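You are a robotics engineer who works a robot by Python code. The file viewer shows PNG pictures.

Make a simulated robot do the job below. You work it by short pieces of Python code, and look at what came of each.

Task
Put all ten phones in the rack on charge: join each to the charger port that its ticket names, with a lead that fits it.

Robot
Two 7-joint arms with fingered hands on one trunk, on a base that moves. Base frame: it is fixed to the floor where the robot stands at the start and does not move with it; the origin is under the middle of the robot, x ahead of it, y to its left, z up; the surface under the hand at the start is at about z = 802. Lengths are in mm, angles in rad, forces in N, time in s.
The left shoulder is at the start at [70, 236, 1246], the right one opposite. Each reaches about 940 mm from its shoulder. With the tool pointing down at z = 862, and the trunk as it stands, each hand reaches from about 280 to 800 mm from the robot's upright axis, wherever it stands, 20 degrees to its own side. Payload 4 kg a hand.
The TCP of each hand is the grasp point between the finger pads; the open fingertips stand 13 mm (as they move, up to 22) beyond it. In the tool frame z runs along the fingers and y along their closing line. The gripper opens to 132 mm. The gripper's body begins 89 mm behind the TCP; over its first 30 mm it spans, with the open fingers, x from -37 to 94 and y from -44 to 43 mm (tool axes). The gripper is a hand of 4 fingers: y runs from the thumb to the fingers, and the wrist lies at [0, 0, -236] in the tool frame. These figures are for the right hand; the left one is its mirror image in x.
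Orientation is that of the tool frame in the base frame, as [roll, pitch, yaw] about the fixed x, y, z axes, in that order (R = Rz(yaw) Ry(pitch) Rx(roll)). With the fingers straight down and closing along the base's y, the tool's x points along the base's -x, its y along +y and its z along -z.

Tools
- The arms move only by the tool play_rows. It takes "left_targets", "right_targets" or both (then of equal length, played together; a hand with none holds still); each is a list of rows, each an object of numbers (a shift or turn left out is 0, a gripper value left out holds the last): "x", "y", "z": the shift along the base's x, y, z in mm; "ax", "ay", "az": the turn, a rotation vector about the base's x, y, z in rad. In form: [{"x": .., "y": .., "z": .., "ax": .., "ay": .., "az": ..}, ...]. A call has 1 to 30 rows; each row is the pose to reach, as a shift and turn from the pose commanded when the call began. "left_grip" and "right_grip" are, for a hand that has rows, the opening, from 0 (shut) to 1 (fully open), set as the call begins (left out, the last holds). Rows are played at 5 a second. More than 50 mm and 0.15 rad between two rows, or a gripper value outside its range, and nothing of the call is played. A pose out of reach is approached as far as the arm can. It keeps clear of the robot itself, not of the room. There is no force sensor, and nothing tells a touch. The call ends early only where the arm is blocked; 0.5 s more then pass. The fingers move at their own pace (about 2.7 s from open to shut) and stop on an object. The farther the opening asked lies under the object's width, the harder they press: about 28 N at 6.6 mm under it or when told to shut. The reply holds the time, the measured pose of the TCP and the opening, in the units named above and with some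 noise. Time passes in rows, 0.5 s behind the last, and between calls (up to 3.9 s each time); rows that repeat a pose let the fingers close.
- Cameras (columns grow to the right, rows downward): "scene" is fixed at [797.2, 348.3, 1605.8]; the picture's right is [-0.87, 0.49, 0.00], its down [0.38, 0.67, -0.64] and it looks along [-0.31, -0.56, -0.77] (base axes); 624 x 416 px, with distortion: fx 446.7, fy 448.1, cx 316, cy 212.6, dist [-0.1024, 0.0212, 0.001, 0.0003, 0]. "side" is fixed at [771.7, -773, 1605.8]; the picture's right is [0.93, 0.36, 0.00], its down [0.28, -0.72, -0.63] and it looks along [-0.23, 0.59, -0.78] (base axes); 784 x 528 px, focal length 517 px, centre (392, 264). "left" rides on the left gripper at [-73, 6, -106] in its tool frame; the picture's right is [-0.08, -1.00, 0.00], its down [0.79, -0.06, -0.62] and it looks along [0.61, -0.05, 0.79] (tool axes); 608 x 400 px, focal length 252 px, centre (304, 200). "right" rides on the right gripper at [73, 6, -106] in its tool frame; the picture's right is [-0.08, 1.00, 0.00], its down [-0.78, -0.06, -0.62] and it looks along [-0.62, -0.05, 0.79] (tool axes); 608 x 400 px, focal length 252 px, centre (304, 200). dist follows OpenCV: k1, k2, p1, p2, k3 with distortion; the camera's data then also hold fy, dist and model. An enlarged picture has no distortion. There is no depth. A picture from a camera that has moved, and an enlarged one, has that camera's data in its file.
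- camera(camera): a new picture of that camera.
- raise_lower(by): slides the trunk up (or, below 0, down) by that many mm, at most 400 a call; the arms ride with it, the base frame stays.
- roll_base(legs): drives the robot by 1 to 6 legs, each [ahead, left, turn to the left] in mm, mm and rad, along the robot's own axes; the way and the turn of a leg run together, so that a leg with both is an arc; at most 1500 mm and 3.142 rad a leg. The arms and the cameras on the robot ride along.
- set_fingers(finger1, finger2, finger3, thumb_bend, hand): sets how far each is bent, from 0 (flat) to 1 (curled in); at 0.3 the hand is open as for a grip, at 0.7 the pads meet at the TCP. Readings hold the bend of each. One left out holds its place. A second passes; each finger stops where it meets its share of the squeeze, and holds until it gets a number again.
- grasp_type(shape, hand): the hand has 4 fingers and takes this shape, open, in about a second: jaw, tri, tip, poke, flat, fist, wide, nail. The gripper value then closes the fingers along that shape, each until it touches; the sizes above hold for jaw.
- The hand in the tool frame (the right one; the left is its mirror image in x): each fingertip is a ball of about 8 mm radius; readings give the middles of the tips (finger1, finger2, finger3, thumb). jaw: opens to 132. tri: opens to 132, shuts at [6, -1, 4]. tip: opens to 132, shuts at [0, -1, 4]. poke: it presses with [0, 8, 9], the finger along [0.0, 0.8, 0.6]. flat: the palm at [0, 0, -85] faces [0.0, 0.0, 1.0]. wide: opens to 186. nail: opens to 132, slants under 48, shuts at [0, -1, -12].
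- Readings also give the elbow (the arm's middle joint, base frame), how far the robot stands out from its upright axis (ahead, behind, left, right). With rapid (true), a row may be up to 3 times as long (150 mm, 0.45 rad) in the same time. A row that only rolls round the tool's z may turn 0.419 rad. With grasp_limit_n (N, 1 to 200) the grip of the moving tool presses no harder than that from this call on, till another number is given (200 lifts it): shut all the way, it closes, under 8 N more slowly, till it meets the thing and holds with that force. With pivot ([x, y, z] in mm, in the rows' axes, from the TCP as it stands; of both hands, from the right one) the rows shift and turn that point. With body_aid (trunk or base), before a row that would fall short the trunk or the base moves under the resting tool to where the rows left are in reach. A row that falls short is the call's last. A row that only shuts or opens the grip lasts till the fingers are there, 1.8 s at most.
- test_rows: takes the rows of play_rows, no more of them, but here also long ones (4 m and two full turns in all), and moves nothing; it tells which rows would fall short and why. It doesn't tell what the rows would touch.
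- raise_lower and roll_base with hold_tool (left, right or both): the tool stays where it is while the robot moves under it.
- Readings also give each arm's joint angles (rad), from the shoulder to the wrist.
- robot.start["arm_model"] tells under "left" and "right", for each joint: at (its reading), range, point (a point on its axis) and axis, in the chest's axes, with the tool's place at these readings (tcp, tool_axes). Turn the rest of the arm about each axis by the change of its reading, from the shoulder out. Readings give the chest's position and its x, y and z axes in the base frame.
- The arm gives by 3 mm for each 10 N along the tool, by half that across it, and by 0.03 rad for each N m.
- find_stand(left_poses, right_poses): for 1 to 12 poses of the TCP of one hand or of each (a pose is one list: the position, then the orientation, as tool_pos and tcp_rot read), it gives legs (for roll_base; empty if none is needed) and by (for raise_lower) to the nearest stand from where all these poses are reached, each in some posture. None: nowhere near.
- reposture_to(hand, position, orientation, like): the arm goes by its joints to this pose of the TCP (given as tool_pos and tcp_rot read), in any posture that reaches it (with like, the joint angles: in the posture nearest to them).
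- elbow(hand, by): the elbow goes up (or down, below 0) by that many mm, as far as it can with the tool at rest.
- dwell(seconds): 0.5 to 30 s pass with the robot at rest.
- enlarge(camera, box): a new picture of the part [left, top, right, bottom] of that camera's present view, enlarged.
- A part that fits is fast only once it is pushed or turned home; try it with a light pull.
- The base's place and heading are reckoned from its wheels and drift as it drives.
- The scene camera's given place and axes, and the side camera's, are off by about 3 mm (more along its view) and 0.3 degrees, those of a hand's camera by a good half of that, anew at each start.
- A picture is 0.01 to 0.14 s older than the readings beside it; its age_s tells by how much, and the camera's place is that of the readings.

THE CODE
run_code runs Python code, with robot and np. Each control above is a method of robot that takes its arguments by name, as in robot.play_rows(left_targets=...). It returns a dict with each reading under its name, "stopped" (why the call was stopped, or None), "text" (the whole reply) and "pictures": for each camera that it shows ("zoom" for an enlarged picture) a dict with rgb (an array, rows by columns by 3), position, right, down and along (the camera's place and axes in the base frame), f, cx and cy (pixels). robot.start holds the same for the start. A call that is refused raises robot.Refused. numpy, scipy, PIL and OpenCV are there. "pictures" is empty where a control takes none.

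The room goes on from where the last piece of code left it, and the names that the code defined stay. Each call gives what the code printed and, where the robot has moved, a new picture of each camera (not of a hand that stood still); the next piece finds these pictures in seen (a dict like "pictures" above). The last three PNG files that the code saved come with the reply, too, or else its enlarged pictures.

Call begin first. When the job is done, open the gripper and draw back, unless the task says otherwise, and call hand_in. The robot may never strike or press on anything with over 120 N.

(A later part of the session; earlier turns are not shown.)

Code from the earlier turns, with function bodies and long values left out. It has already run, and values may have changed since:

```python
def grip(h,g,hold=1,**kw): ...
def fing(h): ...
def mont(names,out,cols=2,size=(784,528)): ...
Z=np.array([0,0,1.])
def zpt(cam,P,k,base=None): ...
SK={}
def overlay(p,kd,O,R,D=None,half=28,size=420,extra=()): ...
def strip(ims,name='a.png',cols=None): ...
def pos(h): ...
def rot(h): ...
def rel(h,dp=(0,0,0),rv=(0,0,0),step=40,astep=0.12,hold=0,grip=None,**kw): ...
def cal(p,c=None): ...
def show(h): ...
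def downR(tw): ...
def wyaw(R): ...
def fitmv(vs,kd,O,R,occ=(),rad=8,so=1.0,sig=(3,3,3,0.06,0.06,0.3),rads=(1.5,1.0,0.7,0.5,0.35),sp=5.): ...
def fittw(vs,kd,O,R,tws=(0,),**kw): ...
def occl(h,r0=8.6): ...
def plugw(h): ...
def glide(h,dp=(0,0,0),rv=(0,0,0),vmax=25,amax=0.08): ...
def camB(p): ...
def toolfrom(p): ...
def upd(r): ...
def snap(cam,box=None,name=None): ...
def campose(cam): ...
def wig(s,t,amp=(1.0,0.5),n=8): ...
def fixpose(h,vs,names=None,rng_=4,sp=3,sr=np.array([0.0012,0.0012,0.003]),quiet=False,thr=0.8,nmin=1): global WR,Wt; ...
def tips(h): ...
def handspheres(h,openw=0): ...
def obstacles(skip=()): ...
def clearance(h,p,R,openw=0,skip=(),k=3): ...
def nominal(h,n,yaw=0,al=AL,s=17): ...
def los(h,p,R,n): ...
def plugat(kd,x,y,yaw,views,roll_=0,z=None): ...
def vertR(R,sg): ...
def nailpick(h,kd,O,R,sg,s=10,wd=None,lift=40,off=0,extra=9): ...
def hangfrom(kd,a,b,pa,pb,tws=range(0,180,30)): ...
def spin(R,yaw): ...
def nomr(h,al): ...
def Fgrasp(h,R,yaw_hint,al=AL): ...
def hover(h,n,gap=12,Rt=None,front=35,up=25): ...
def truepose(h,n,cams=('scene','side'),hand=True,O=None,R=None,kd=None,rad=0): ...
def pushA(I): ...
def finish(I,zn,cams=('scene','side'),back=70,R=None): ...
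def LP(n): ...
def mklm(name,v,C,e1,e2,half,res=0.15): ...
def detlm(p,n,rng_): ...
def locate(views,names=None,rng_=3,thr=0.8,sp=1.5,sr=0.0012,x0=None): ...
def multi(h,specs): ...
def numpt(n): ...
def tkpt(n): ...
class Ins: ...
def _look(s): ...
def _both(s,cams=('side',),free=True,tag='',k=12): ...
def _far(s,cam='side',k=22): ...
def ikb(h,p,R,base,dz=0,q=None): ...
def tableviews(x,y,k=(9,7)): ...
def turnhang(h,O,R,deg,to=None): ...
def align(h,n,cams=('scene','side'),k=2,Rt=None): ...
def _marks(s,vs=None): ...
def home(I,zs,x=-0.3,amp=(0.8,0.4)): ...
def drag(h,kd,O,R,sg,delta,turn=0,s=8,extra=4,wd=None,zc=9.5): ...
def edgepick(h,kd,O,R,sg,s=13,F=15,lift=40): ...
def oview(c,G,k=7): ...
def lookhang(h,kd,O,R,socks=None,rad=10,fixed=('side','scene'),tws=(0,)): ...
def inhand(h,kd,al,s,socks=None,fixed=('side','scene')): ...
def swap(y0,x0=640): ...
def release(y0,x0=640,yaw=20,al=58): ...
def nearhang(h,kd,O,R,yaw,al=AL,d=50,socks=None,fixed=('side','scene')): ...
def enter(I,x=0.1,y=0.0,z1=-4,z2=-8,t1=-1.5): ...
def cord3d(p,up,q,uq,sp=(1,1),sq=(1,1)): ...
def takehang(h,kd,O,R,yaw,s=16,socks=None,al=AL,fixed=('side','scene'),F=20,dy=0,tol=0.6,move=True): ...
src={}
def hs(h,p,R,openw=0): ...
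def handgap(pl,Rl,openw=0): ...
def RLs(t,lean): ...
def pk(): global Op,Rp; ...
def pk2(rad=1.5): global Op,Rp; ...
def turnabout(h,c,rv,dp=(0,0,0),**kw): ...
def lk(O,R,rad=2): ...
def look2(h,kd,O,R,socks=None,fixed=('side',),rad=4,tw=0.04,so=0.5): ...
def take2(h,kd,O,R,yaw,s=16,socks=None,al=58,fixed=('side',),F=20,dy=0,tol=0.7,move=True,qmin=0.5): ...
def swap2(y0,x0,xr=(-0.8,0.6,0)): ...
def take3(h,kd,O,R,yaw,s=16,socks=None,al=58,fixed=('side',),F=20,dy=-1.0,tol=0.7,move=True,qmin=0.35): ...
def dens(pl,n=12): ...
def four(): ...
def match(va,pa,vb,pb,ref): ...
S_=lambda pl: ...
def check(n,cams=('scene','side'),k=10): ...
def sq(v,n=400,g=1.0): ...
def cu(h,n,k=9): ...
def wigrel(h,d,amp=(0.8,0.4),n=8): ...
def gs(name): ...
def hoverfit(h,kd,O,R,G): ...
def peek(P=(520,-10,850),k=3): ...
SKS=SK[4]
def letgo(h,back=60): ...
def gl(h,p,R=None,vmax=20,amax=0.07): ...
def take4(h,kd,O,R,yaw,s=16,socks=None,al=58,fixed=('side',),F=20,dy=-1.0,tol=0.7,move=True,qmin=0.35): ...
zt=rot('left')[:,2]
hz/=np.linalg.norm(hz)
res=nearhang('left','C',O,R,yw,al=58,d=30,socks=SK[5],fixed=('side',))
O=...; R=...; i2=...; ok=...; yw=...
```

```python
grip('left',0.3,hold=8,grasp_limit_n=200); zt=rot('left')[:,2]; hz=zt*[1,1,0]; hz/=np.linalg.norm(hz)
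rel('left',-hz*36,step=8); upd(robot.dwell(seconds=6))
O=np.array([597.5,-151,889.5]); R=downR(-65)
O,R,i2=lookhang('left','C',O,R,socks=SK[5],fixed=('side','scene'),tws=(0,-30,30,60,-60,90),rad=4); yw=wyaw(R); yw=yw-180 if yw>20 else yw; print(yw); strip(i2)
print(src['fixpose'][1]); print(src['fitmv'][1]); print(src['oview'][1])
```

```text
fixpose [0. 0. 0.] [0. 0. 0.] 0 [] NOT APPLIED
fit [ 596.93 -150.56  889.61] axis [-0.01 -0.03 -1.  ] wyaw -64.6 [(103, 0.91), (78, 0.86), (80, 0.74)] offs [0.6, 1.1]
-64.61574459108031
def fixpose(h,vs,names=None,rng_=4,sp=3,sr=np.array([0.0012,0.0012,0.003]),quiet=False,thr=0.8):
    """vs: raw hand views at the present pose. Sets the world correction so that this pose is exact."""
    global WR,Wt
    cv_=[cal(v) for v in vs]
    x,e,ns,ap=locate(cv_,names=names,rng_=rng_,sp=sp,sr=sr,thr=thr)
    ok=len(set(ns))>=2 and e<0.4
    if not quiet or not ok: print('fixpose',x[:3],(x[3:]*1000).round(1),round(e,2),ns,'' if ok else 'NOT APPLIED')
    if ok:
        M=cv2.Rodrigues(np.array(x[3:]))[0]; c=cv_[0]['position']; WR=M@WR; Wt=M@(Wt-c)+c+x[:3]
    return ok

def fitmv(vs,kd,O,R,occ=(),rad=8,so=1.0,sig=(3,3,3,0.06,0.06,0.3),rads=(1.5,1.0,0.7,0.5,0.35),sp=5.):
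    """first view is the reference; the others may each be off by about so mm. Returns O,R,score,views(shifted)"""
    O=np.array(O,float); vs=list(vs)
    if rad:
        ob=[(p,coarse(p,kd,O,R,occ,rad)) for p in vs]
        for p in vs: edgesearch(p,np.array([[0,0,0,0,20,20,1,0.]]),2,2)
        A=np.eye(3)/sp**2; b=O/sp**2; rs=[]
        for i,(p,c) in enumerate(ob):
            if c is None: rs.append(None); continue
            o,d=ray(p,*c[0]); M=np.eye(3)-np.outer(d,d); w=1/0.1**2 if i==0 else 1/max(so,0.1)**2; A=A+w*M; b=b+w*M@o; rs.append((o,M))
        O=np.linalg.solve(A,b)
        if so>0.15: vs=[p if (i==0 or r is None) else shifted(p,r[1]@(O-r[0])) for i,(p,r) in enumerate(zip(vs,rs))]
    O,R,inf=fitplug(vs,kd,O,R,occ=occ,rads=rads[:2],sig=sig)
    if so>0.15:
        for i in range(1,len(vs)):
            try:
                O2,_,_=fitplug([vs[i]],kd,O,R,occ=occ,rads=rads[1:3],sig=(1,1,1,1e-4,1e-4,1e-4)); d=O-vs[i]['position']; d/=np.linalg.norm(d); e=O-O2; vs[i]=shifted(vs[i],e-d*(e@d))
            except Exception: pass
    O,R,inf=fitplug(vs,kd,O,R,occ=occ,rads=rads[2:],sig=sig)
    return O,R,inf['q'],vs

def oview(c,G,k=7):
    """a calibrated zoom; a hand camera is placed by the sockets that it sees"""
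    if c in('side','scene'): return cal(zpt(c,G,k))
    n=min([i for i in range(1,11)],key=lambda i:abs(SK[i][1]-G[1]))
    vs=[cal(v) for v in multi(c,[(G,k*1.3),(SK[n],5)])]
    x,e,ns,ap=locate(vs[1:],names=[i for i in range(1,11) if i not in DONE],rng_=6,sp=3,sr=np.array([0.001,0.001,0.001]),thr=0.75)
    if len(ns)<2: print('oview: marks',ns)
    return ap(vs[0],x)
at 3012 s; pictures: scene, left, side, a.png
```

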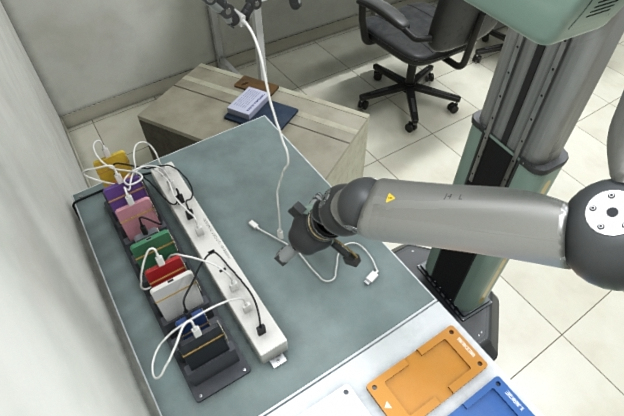

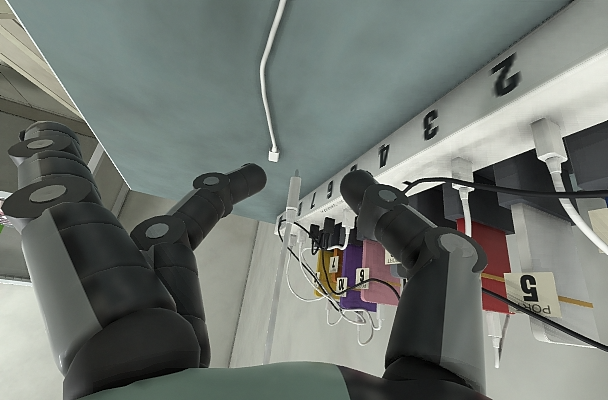

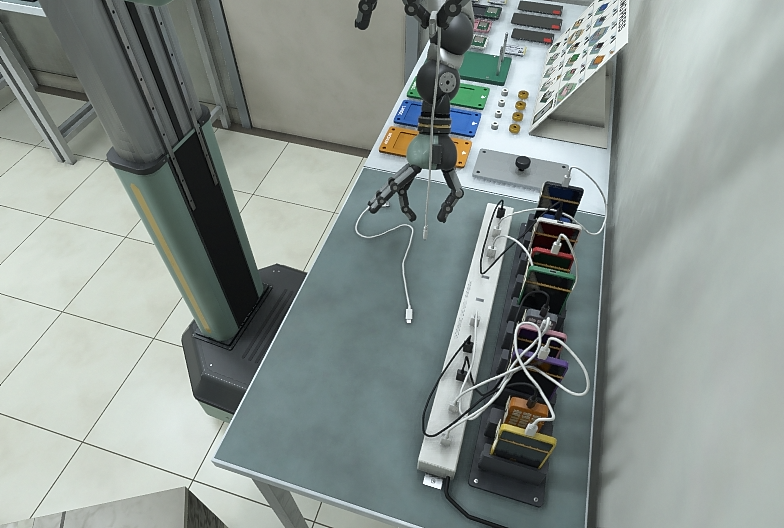

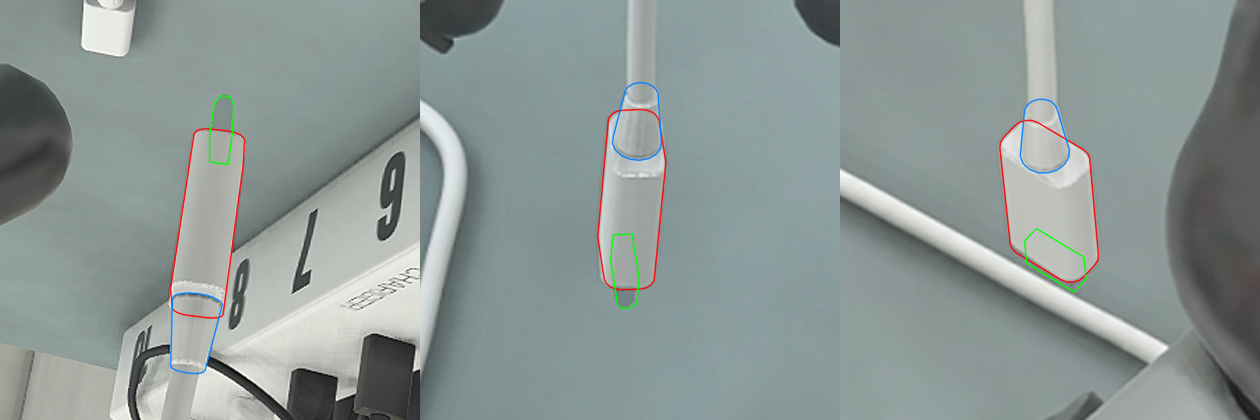

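```python
rel('left',(-5,30,5),step=12)
glide('right',(14,0,0),Z*np.radians(-24),vmax=8,amax=0.04); upd(robot.dwell(seconds=6))
vs=[oview(c,np.array([597,-150,900.]),7) for c in('side','scene')]
O,R,ims=fittw(vs,'C',np.array([590,-151,889.5]),downR(-89),tws=(0,-20,20),so=0.2,rad=14,sp=10,sig=(3,3,3,0.15,0.15,0.4)); yw=wyaw(R); yw=yw-180 if yw>20 else yw; print(yw); strip(ims)
```

```text
fit [ 582.77 -156.99  880.84] axis [-0.01 -0.08 -1.  ] wyaw -57.2 [(83, 0.14), (75, 0.23)] offs [16.5]
-57.219308013896224
at 3022 s; pictures: scene, right, left, side, a.png
```

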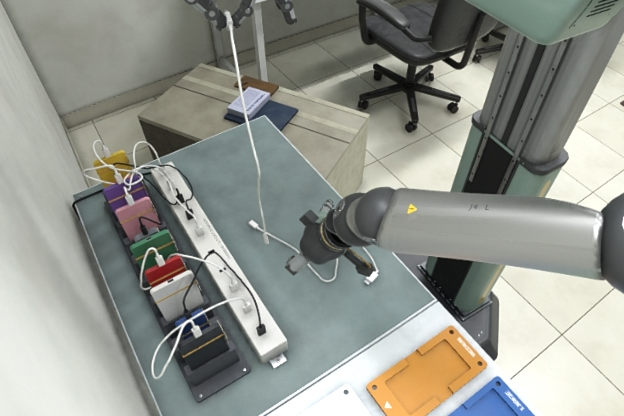

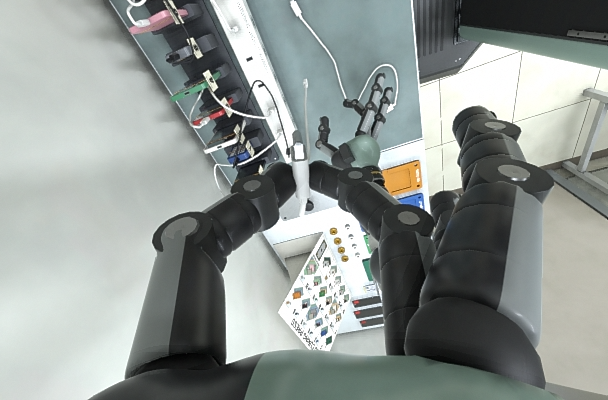

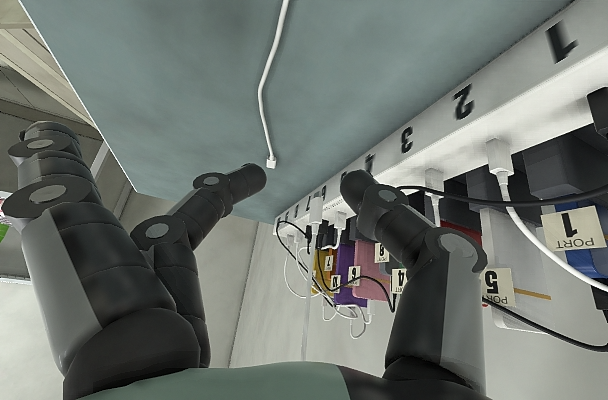

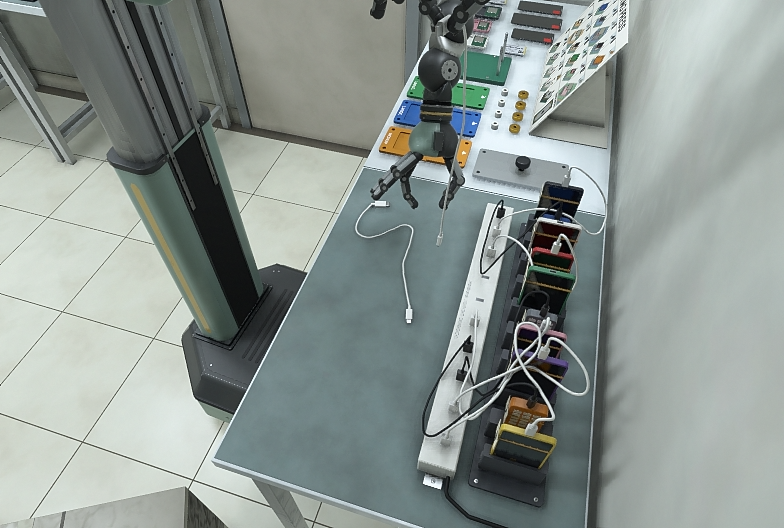

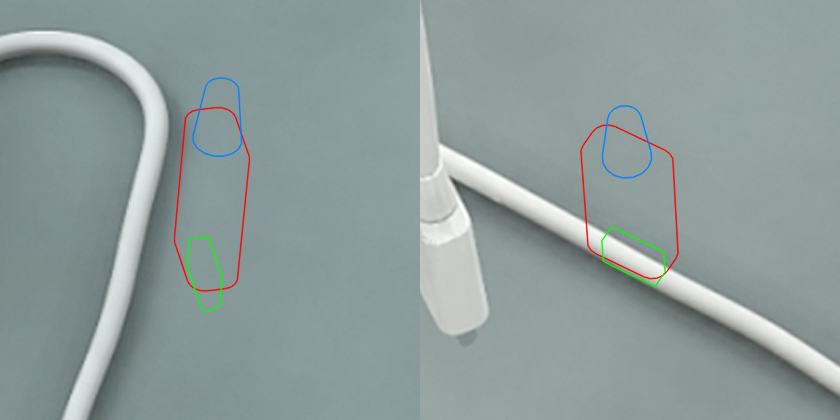

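```python
glide('right',(-16,0,0),vmax=5); upd(robot.dwell(seconds=6))
HP=np.array([610,-152,900.])
a=cal(zpt('side',HP,3.5)); b=cal(zpt('scene',HP,3.5))
O,R,ims=fittw([oview('side',HP,7),oview('scene',HP,7)],'C',np.array([611,-152,889.5]),downR(-89),tws=(0,-20,20),so=0.2,rad=8,sp=10,sig=(3,3,3,0.15,0.15,0.4)); yw=wyaw(R); yw=yw-180 if yw>20 else yw; print(yw); strip(ims)
```

```text
fit [ 615.56 -151.07  882.5 ] axis [-0.01 -0.03 -1.  ] wyaw -74.8 [(79, 0.27), (72, 0.36)] offs [0.2]
-74.78541159924222
at 3030 s; pictures: scene, right, side, a.png
```

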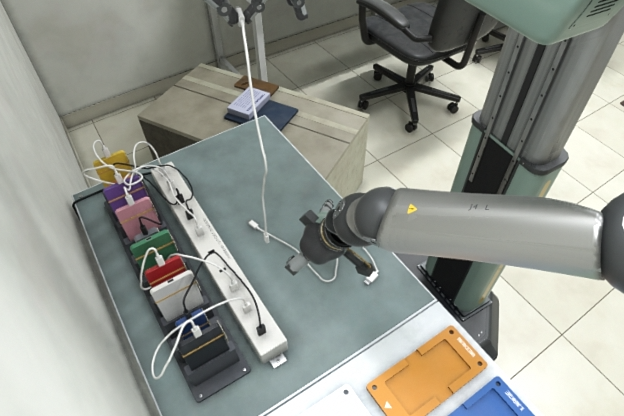

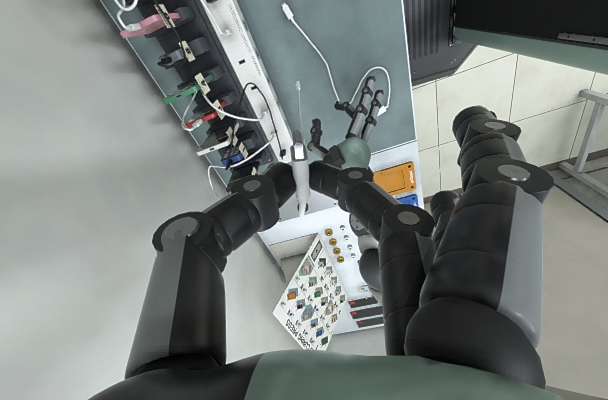

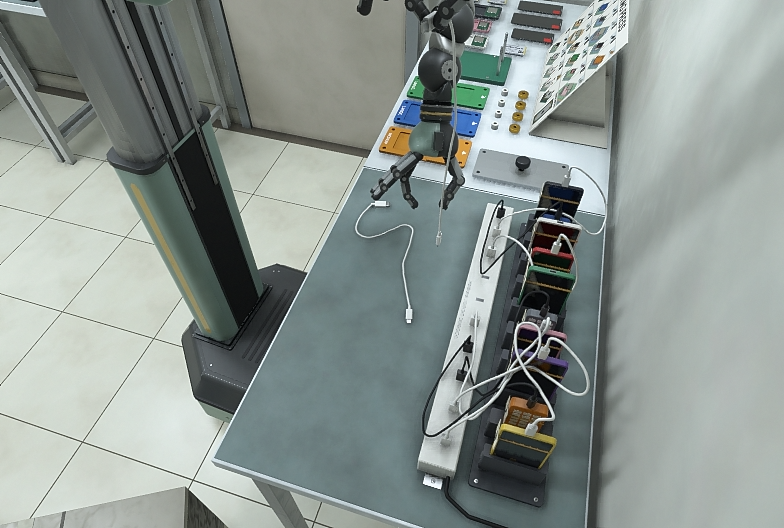

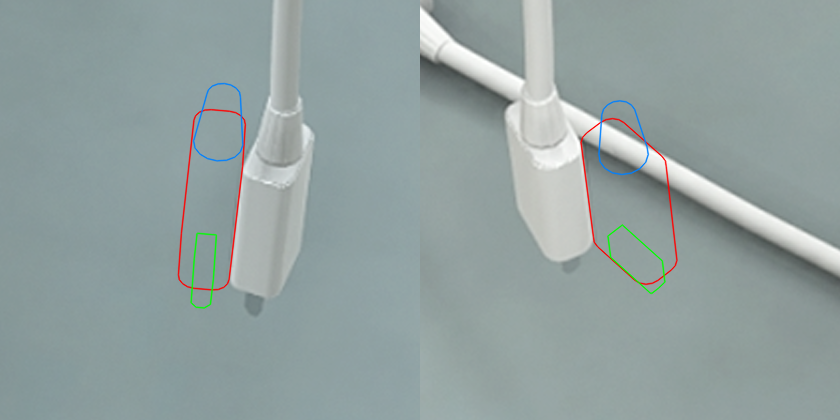

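```python
O=np.array([623,-155,888.]); R=downR(-92)
for i in range(3):
    O,R,ims=fittw([oview('side',O+[0,0,12],7),oview('scene',O+[0,0,12],7)],'C',O,R,tws=(0,),so=0.2,rad=7,sp=10,sig=(3,3,3,0.15,0.15,0.4))
    upd(robot.dwell(seconds=0.6))
yw=wyaw(R); yw=yw-180 if yw>20 else yw; print(yw); strip(ims); show('right')
```

```text
fit [ 625.   -155.27  889.3 ] axis [-0.   -0.03 -1.  ] wyaw 88.8 [(78, 0.77), (75, 0.72)] offs [0.2]
fit [ 624.98 -155.17  889.25] axis [-0.   -0.03 -1.  ] wyaw 89.0 [(77, 0.73), (75, 0.8)] offs [0.1]
fit [ 625.   -155.26  889.32] axis [-0.   -0.03 -1.  ] wyaw 88.9 [(79, 0.73), (75, 0.8)] offs [0.1]
-91.06474142196555
right pos [ 601.3 -203.5 1326. ] z [-0.01 -0.01 -1.  ] x [-0.2  -0.98  0.01] w 2.3 q [ 2.35  0.37 -2.04  1.82 -1.24  0.66  0.02] elb [ 427. -445. 1684.] t 3032.0
at 3032 s; pictures: scene, side, a.png
```

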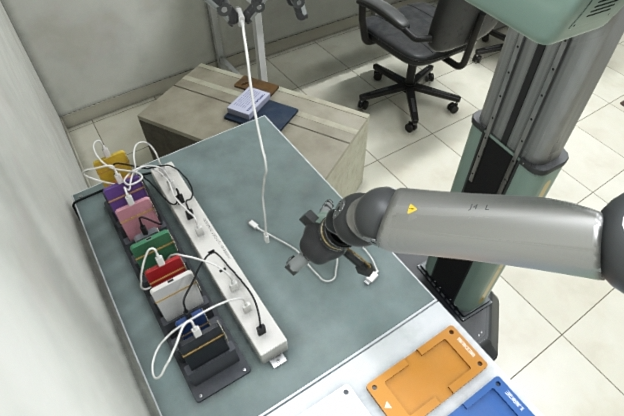

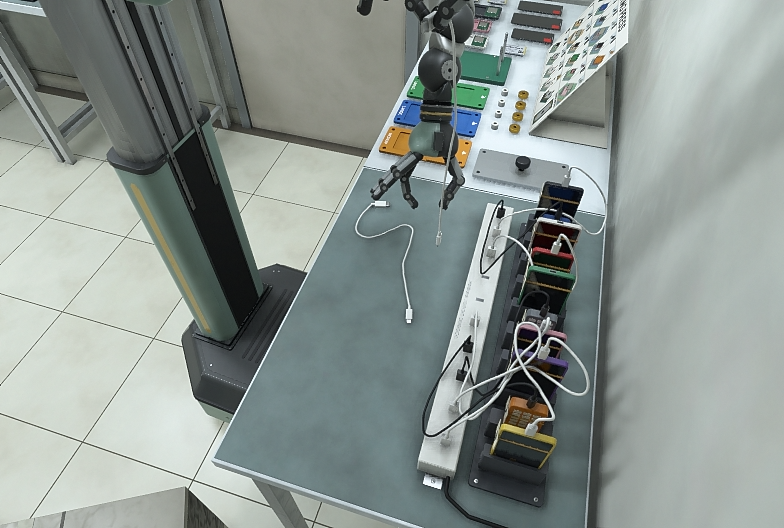

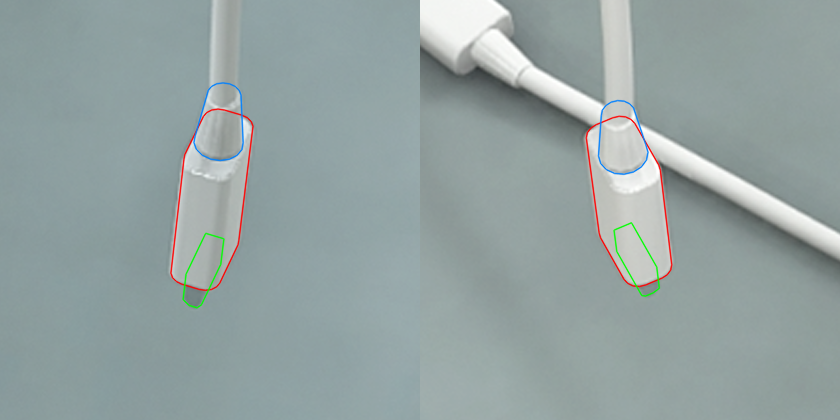

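```python
def look2(h,kd,O,R,socks=None,fixed=('side',),rad=4,tw=0.04,so=0.5):
    G=O-12*R[:,0]; w=multi(h,[(G,3.6)]+([(socks,2.0)] if socks is not None else [(G,1.2)])+[(G,1.2)]*4)
    if socks is not None: fixpose(h,w[1:2],rng_=6,sr=np.array([0.001,0.001,0.0012]),quiet=True)
    vs=[cal(w[0])]+[oview(c,G,7) for c in fixed]
    O2,R2,q,of=fitmv(vs,kd,O,R,occ=occl(h),rad=rad,so=so,sp=10,sig=(3,3,3,0.06,0.06,tw))
    print(' fit',O2.round(1),R2[:,0].round(2),round(wyaw(R2),1),q)
    return O2,R2,q,[overlay(x,kd,O2,R2,size=300) for x in vs]
Ow,Rw=O.copy(),R.copy()
res=nearhang('left','C',O,R,yw,al=58,d=30,socks=SKS,fixed=('side',))
if res:
    O,R,i2=res; print(O-Ow,R[:,0],wyaw(R))
    ok=take4('left','C',Ow,Rw,yw,s=14.8,socks=SKS,fixed=('side',),dy=-1.7,qmin=0.55,tol=1.0); print(ok)
```

```text
left pos [ 621.7 -122.2  907.3] z [-0.1  -0.55 -0.83] x [-0.01 -0.83  0.55] w 39.8 q [ 1.18  0.37 -1.87  1.25 -0.66  0.25 -0.73] elb [ 485.  219. 1322.] t 3035.3
fit [ 621.75 -155.59  888.47] axis [-0.01 -0.04 -1.  ] wyaw 89.7 [(102, 0.91), (79, 0.65)] offs [0.3]
[-3.24 -0.33 -0.85] [-0.01 -0.04 -1.  ] 89.69703175484403
 fit [ 626.7 -153.3  888.7] [ 0.01 -0.01 -1.  ] -89.6 [(102, 0.92), (76, 0.54)]
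 pinch error 0 [-1.21  2.02  1.18]
 fit [ 626.8 -153.3  888.7] [ 0.01 -0.02 -1.  ] -89.5 [(101, 0.92), (75, 0.52)]
 pinch error 0 [0.1  0.2  1.41]
 fit [ 626.8 -153.4  888.8] [ 0.   -0.01 -1.  ] -89.5 [(104, 0.92), (75, 0.57)]
 pinch error 0 [-0.01  0.2   0.19]
left tip w 11.6 bend [0.01, 0.67, 0.03, 0.67] tips [[-22.9, 103.4, -12.0], [0.1, 14.2, 4.6], [22.8, 100.1, -9.4], [0.5, -16.0, 3.9]] t 3042.8
 fit [ 625.7 -153.9  888.8] [ 0. -0. -1.] 89.9 [(104, 0.93), (76, 0.68)]
 pinch error 1 [-0.05 -0.57 -0.91]
left tip w 4.4 bend [0.26, 0.71, 0.26, 0.69] tips [[-23.4, 77.5, 4.6], [0.2, 8.2, 4.2], [23.3, 77.6, 4.2], [-0.1, -10.0, 3.9]] t 3045.1
fit [ 626.77 -152.37  887.94] axis [-0.01 -0.05 -1.  ] wyaw -89.6 [(63, 0.94), (44, 0.7)] offs [0.2]
 pinch at [-15.6    0.18  -0.25] in tool [-8.2  -1.42 18.04] [-0.52 -0.08  0.85] [0.03 0.99 0.1 ]
left tip w 3.4 bend [0.27, 0.71, 0.27, 0.69] tips [[-22.2, 77.5, 2.8], [0.0, 7.7, 4.2], [22.2, 77.6, 3.2], [0.1, -9.0, 1.9]] t 3047.0
 tip gap 16.9
fit [ 626.64 -152.11  888.19] axis [-0.01 -0.03 -1.  ] wyaw 89.5 [(63, 0.9), (41, 0.85)] offs [0.1]
 pinch at [-15.38   0.14  -0.4 ] in tool [-8.29 -1.26 17.74] [-0.53 -0.08  0.84] [0.01 1.   0.1 ]
True
at 3048 s; pictures: scene, left, side, a.png
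```

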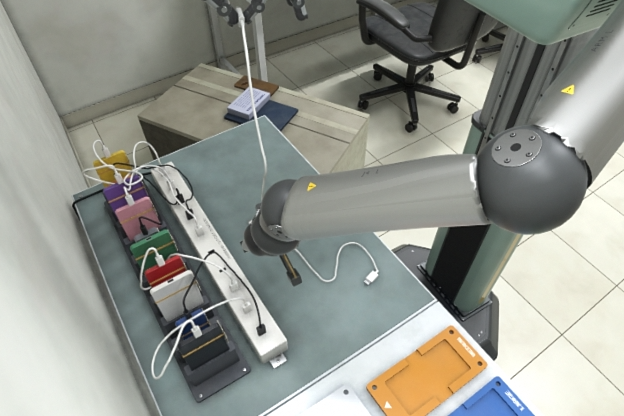

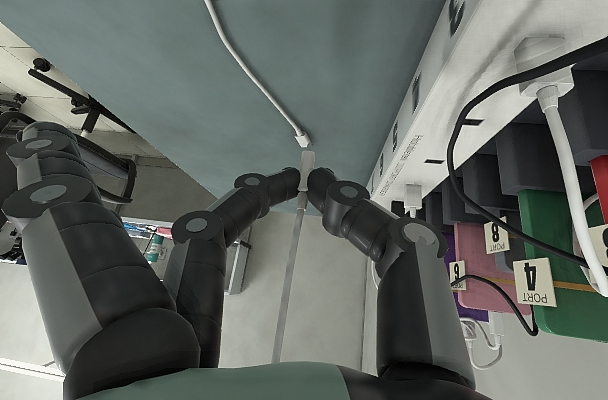

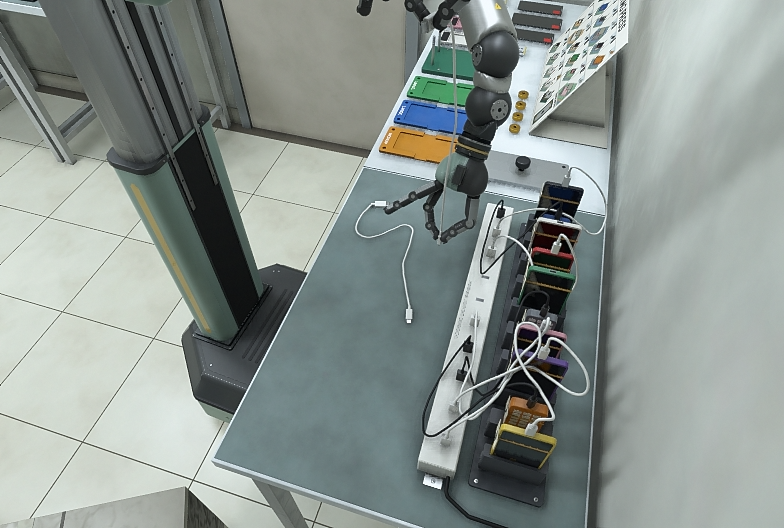

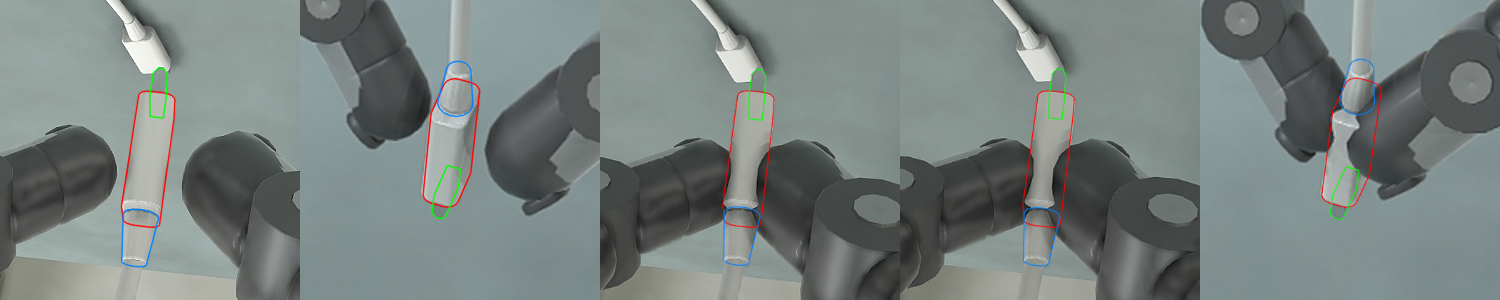

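```python
y0,x0=-130,610
swap2(y0,x0,xr=(0.1,-1,0))
a,b=release(y0,x0); fing('left')
```

```text
right tip w 2.4 bend [0.26, 0.7, 0.26, 0.68] tips [[22.9, 78.9, 3.7], [-0.2, 7.9, 5.2], [-23.5, 77.9, 2.2], [-0.8, -10.8, 3.3]] t 3056.4
right tip w 2.4 bend [0.26, 0.7, 0.26, 0.68] tips [[22.9, 78.9, 3.7], [-0.2, 7.9, 5.2], [-23.5, 77.9, 2.2], [-0.8, -10.8, 3.3]] t 3060.6
right pos [ 613.5 -255.2  936.9] z [ 0.  0. -1.] x [ 0.09 -1.    0.  ] w 2.4 q [ 1.49  0.41 -2.17  1.56 -0.94 -0.07 -0.51] elb [ 504. -461. 1418.] t 3060.6
left pos [ 611.8 -128.7 1275.5] z [ 0.09 -0.52 -0.85] x [ 0.15 -0.83  0.53] w 100.5 q [ 1.7   0.6  -1.47  1.96 -1.12  0.16  0.04] elb [ 477.  294. 1504.] t 3060.6
left fingers w 100.5 bend [0.0, 0.71, 0.0, 0.69] tips [[-22.9, 103.4, -12.8], [0.0, 7.7, 4.2], [22.2, 102.7, -12.9], [0.1, -9.0, 1.9]] t 3072.8
at 3073 s; pictures: scene, right, left, side, a.png
```

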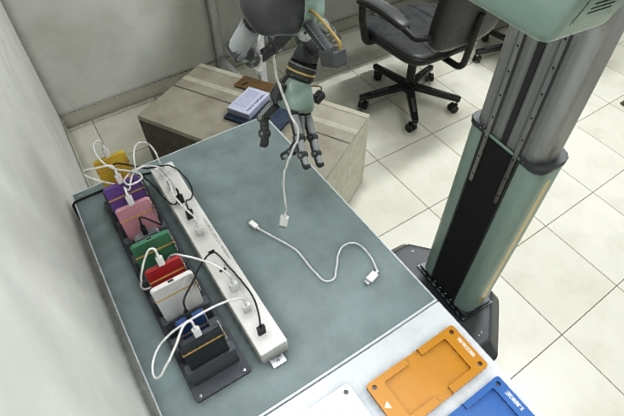

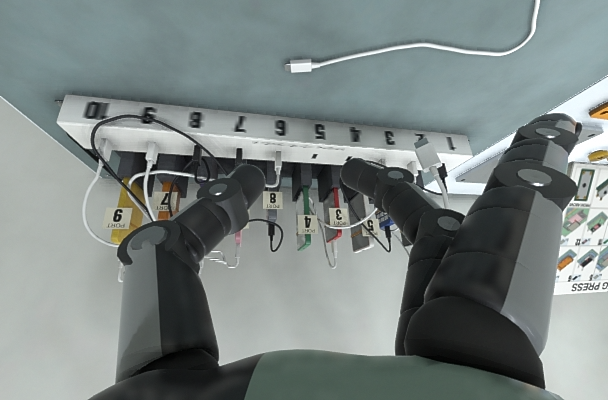

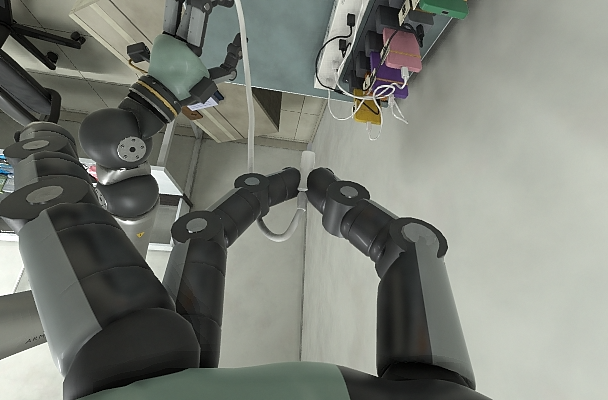

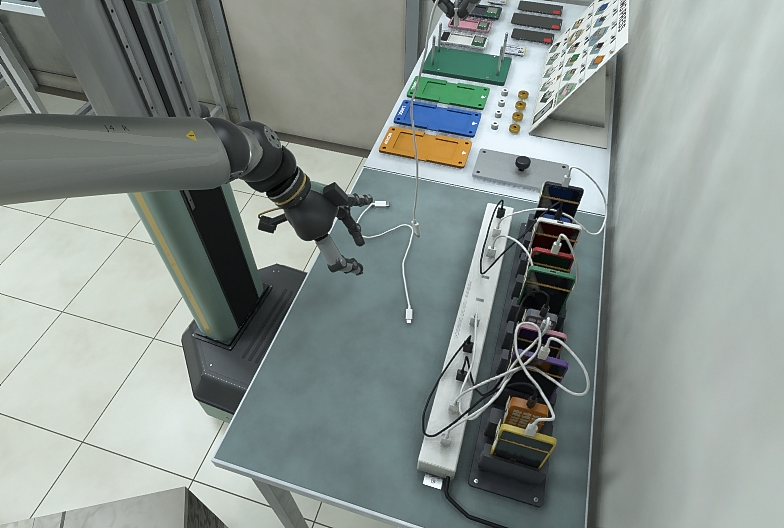

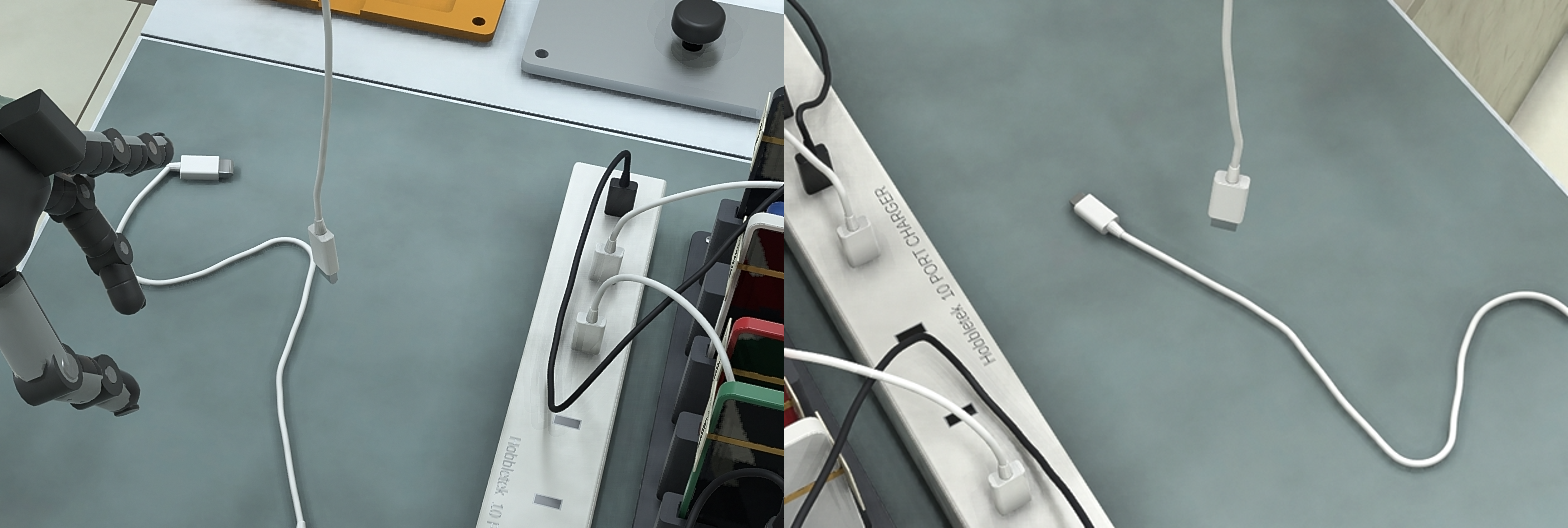

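```python
O,R,ims=hangfrom('A',a,b,(324,250),(1229-784,196)); yw=wyaw(R); print(O,R[:,0],yw)
glide('left',np.array([615,-125,1300])-pos('left'),Z*np.radians(55),vmax=15,amax=0.07); upd(robot.dwell(seconds=4)); show('left')
HP=np.array([615,-150,910.])
a=cal(zpt('side',HP,3.5)); b=cal(zpt('scene',HP,3.5)); mont([a,b],'a.png')
```

```text
fit [ 584.74 -161.99  908.35] axis [ 0.19 -0.02 -0.98] wyaw -41.7 [(101, 0.5), (112, 0.8)] offs [1.1]
[ 584.74 -161.99  908.35] [ 0.19 -0.02 -0.98] -41.6923143264547
left pos [ 615.3 -124.3 1299.1] z [ 0.48 -0.22 -0.85] x [ 0.77 -0.36  0.53] w 100.3 q [ 2.06  0.36 -1.72  2.13 -1.23 -0.14  1.35] elb [ 477.  219. 1618.] t 3081.4
at 3081 s; pictures: scene, left, side, a.png
```

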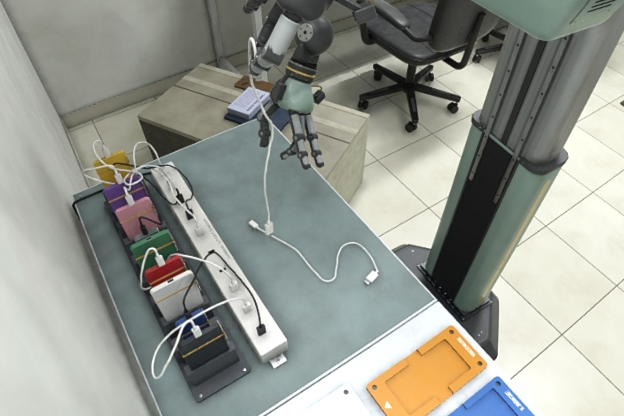

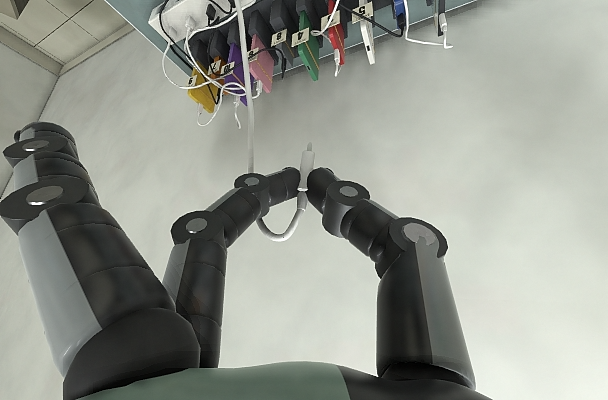

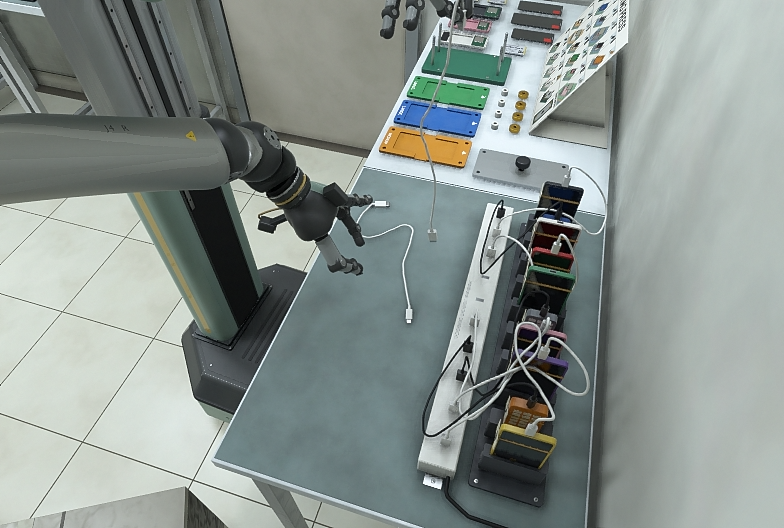

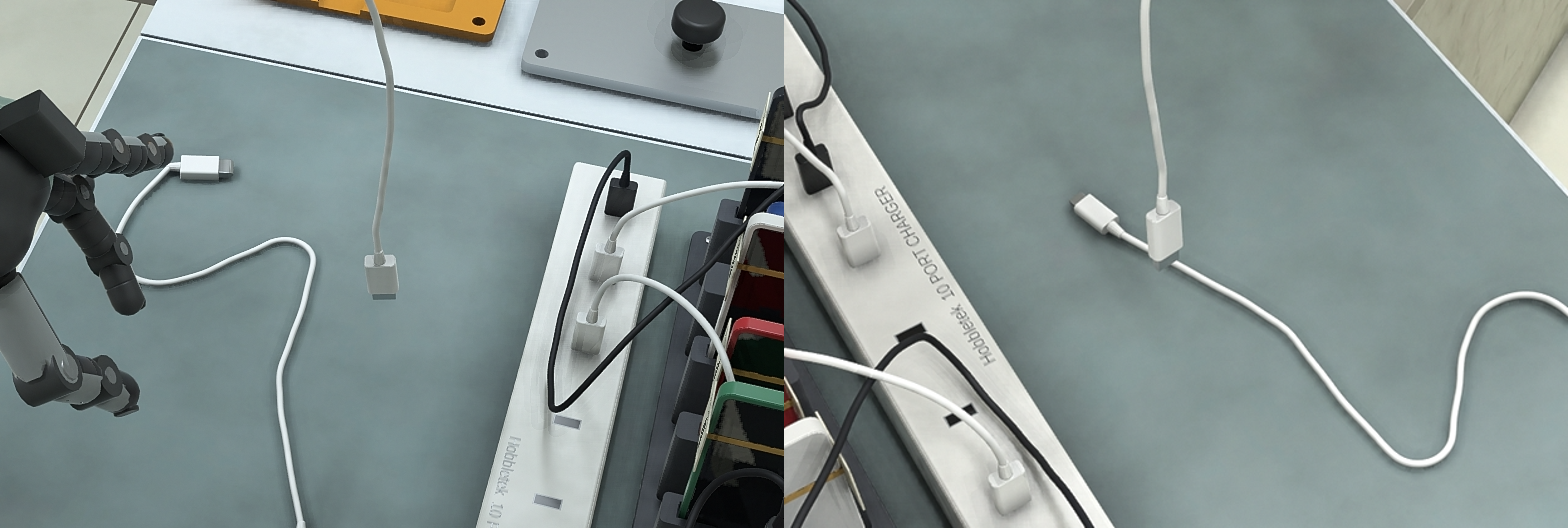

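```python
O,R,ims=hangfrom('A',a,b,(381,274),(1165-784,230)); yw=wyaw(R); yw=yw+180 if yw<-20 else yw; print(O,R[:,0],yw)
if -20<yw<126:
    res=nearhang('right','A',O,R,yw,al=58,d=30,socks=SKS,fixed=('scene',))
    if res: O,R,i2=res; print(O,R[:,0],wyaw(R)); strip(ims+i2)
else: strip(ims)
```

```text
fit [ 614.48 -161.15  903.48] axis [ 0.09  0.11 -0.99] wyaw 13.9 [(106, 0.4), (109, 0.82)] offs [0.9]
[ 614.48 -161.15  903.48] [ 0.09  0.11 -0.99] 13.932224952537126
right pos [ 582.9 -170.4  919.1] z [ 0.56  0.31 -0.77] x [-0.77 -0.14 -0.62] w 38.7 q [ 1.    0.69 -2.01  1.9   0.05 -0.84  0.15] elb [ 410. -547. 1297.] t 3084.8
fit [ 620.42 -160.62  903.33] axis [ 0.11  0.13 -0.98] wyaw 14.2 [(117, 0.87), (112, 0.81)] offs [0.2]
[ 620.42 -160.62  903.33] [ 0.11  0.13 -0.99] 14.242796157125511
at 3086 s; pictures: scene, right, side, a.png
```

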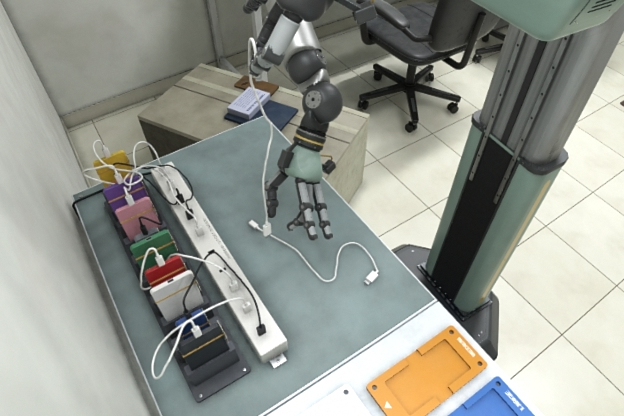

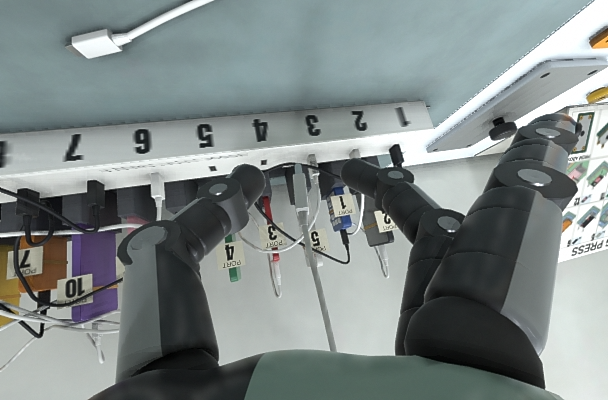

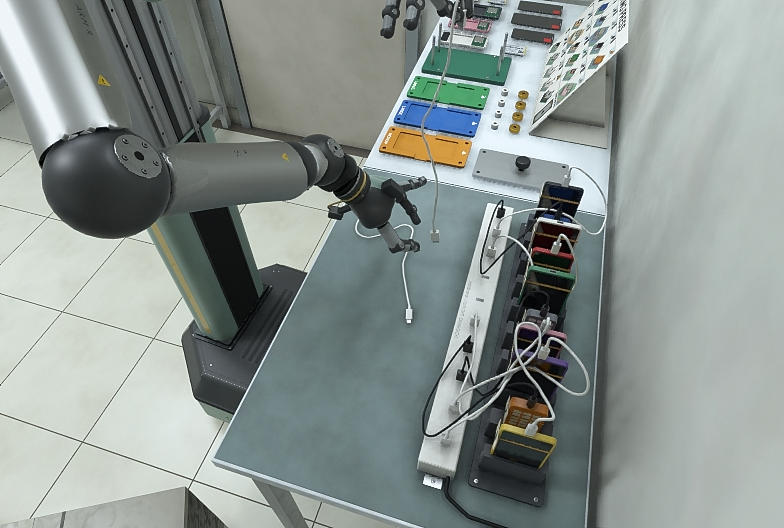

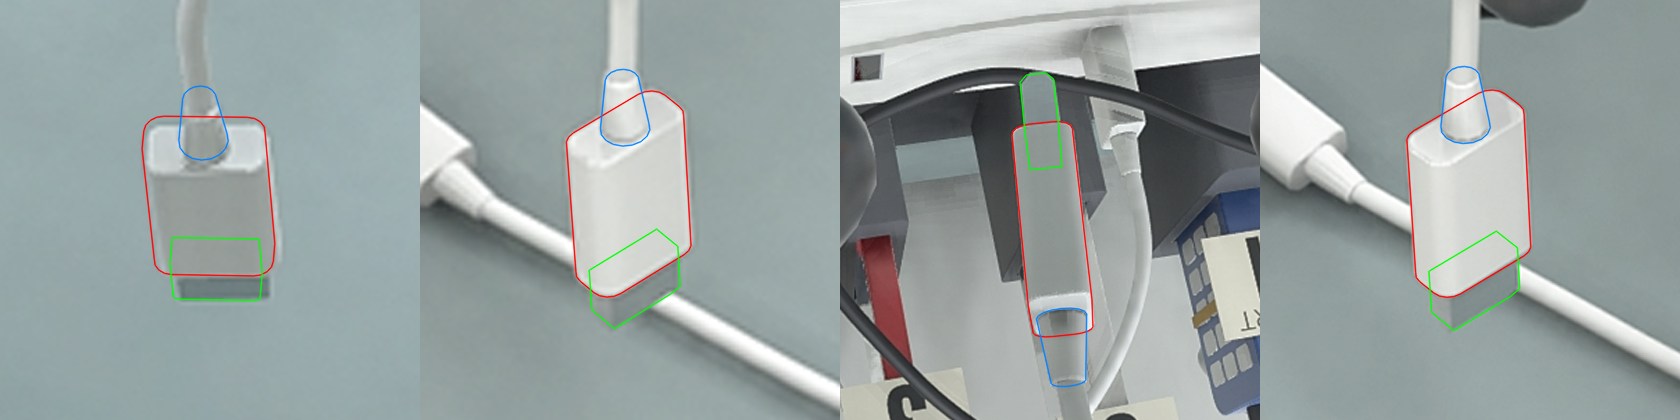

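```python
upd(robot.dwell(seconds=3))
O,R,q,ims=look2('right','A',O,R,SKS,('scene','side'),rad=5,tw=0.1)
ok=take4('right','A',O,R,wyaw(R),s=18,socks=SKS,fixed=('scene',),dy=-0.8,qmin=0.55,tol=1.0); print(ok)
```

```text
fit [ 620.4 -160.4  903.3] [ 0.11  0.14 -0.98] 16.4 [(116, 0.89), (111, 0.68), (103, 0.82)]
 fit [ 620.7 -160.2  903.5] [ 0.11  0.14 -0.98] 15.0 [(116, 0.91), (100, 0.67)]
 pinch error 0 [-0.27 -0.63  0.12]
right tip w 12.1 bend [0.02, 0.66, 0.04, 0.66] tips [[23.3, 100.8, -9.8], [0.3, 14.3, 6.4], [-22.9, 98.3, -8.7], [-0.2, -17.3, 4.0]] t 3093.2
 fit [ 621.9 -161.5  903.1] [ 0.12  0.13 -0.98] 14.7 [(116, 0.85), (91, 0.68)]
 pinch error 1 [-0.62 -1.28 -1.43]
 fit [ 622.2 -161.2  903.4] [ 0.12  0.13 -0.98] 15.3 [(117, 0.89), (91, 0.67)]
 pinch error 1 [ 0.13 -1.06 -1.39]
right tip w 4.8 bend [0.19, 0.7, 0.19, 0.69] tips [[22.5, 85.5, 1.3], [0.4, 8.1, 3.8], [-23.4, 84.8, 1.2], [0.7, -10.8, 2.8]] t 3096.1
fit [ 621.83 -162.81  903.83] axis [ 0.11  0.13 -0.99] wyaw 15.0 [(76, 0.89), (79, 0.75)] offs [0.1]
 pinch at [-17.23   1.3    2.14] in tool [ 8.13 -4.21 19.74] [ 0.53 -0.09  0.84] [-0.02  0.99  0.11]
right tip w 2.7 bend [0.27, 0.71, 0.26, 0.69] tips [[23.0, 78.2, 3.3], [-0.4, 6.9, 3.8], [-23.0, 77.6, 4.3], [0.5, -8.5, 3.6]] t 3100.4
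 tip gap 15.4
fit [ 621.48 -162.69  904.48] axis [ 0.11  0.13 -0.99] wyaw 15.0 [(69, 0.86), (70, 0.71)] offs [0.3]
 pinch at [-16.58   1.14   1.83] in tool [ 7.94 -3.83 19.13] [ 0.53 -0.09  0.84] [-0.02  0.99  0.11]
False
at 3101 s; pictures: scene, right, side, a.png
```

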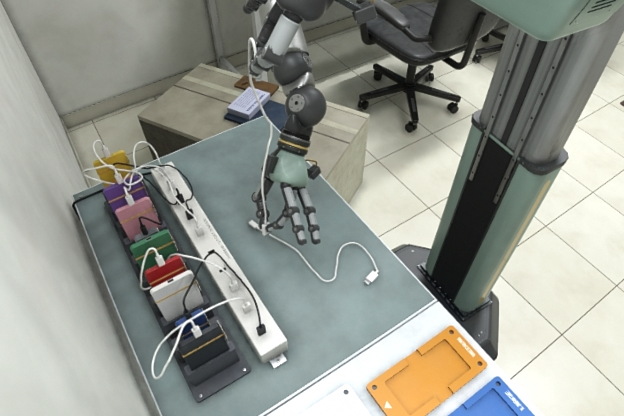

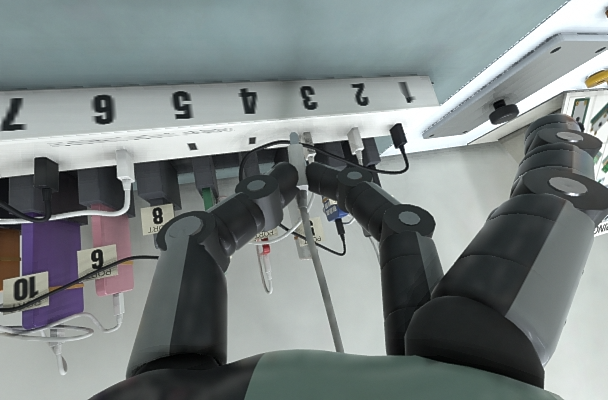

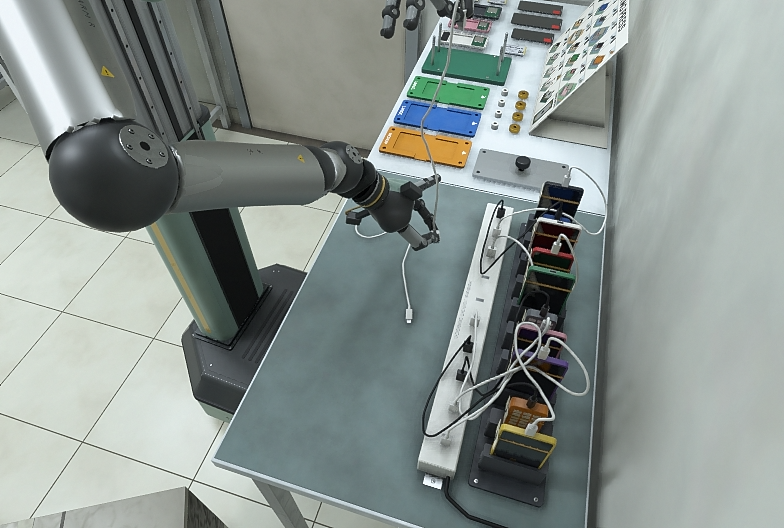

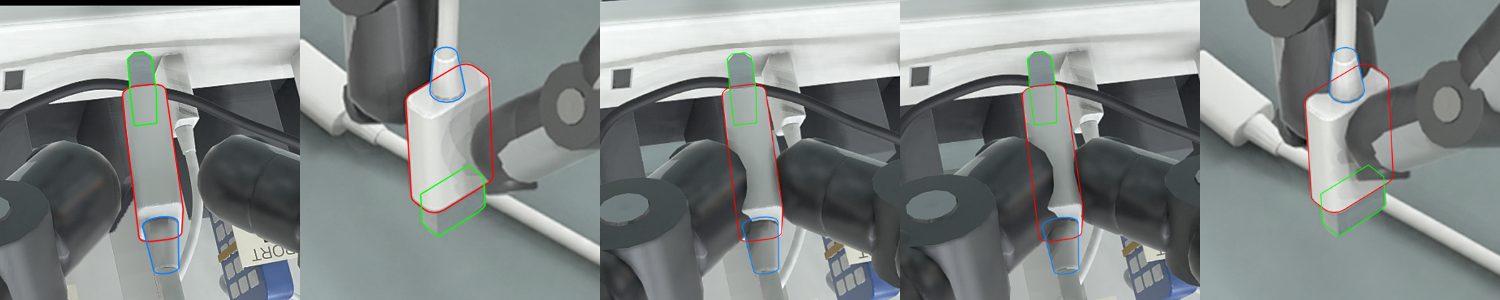

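```python
O,R=plugw('right')
grip('right',0.2,hold=8,grasp_limit_n=200); upd(robot.dwell(seconds=4))
O,R,i2=lookhang('right','A',O,R,socks=SKS,fixed=('scene',),tws=(0,-20,20),rad=4); strip(i2)
```

```text
fit [ 621.33 -166.19  902.87] axis [ 0.11  0.14 -0.98] wyaw 14.2 [(119, 0.43), (111, 0.6)] offs [7.1]
at 3108 s; pictures: scene, right, side, a.png
```

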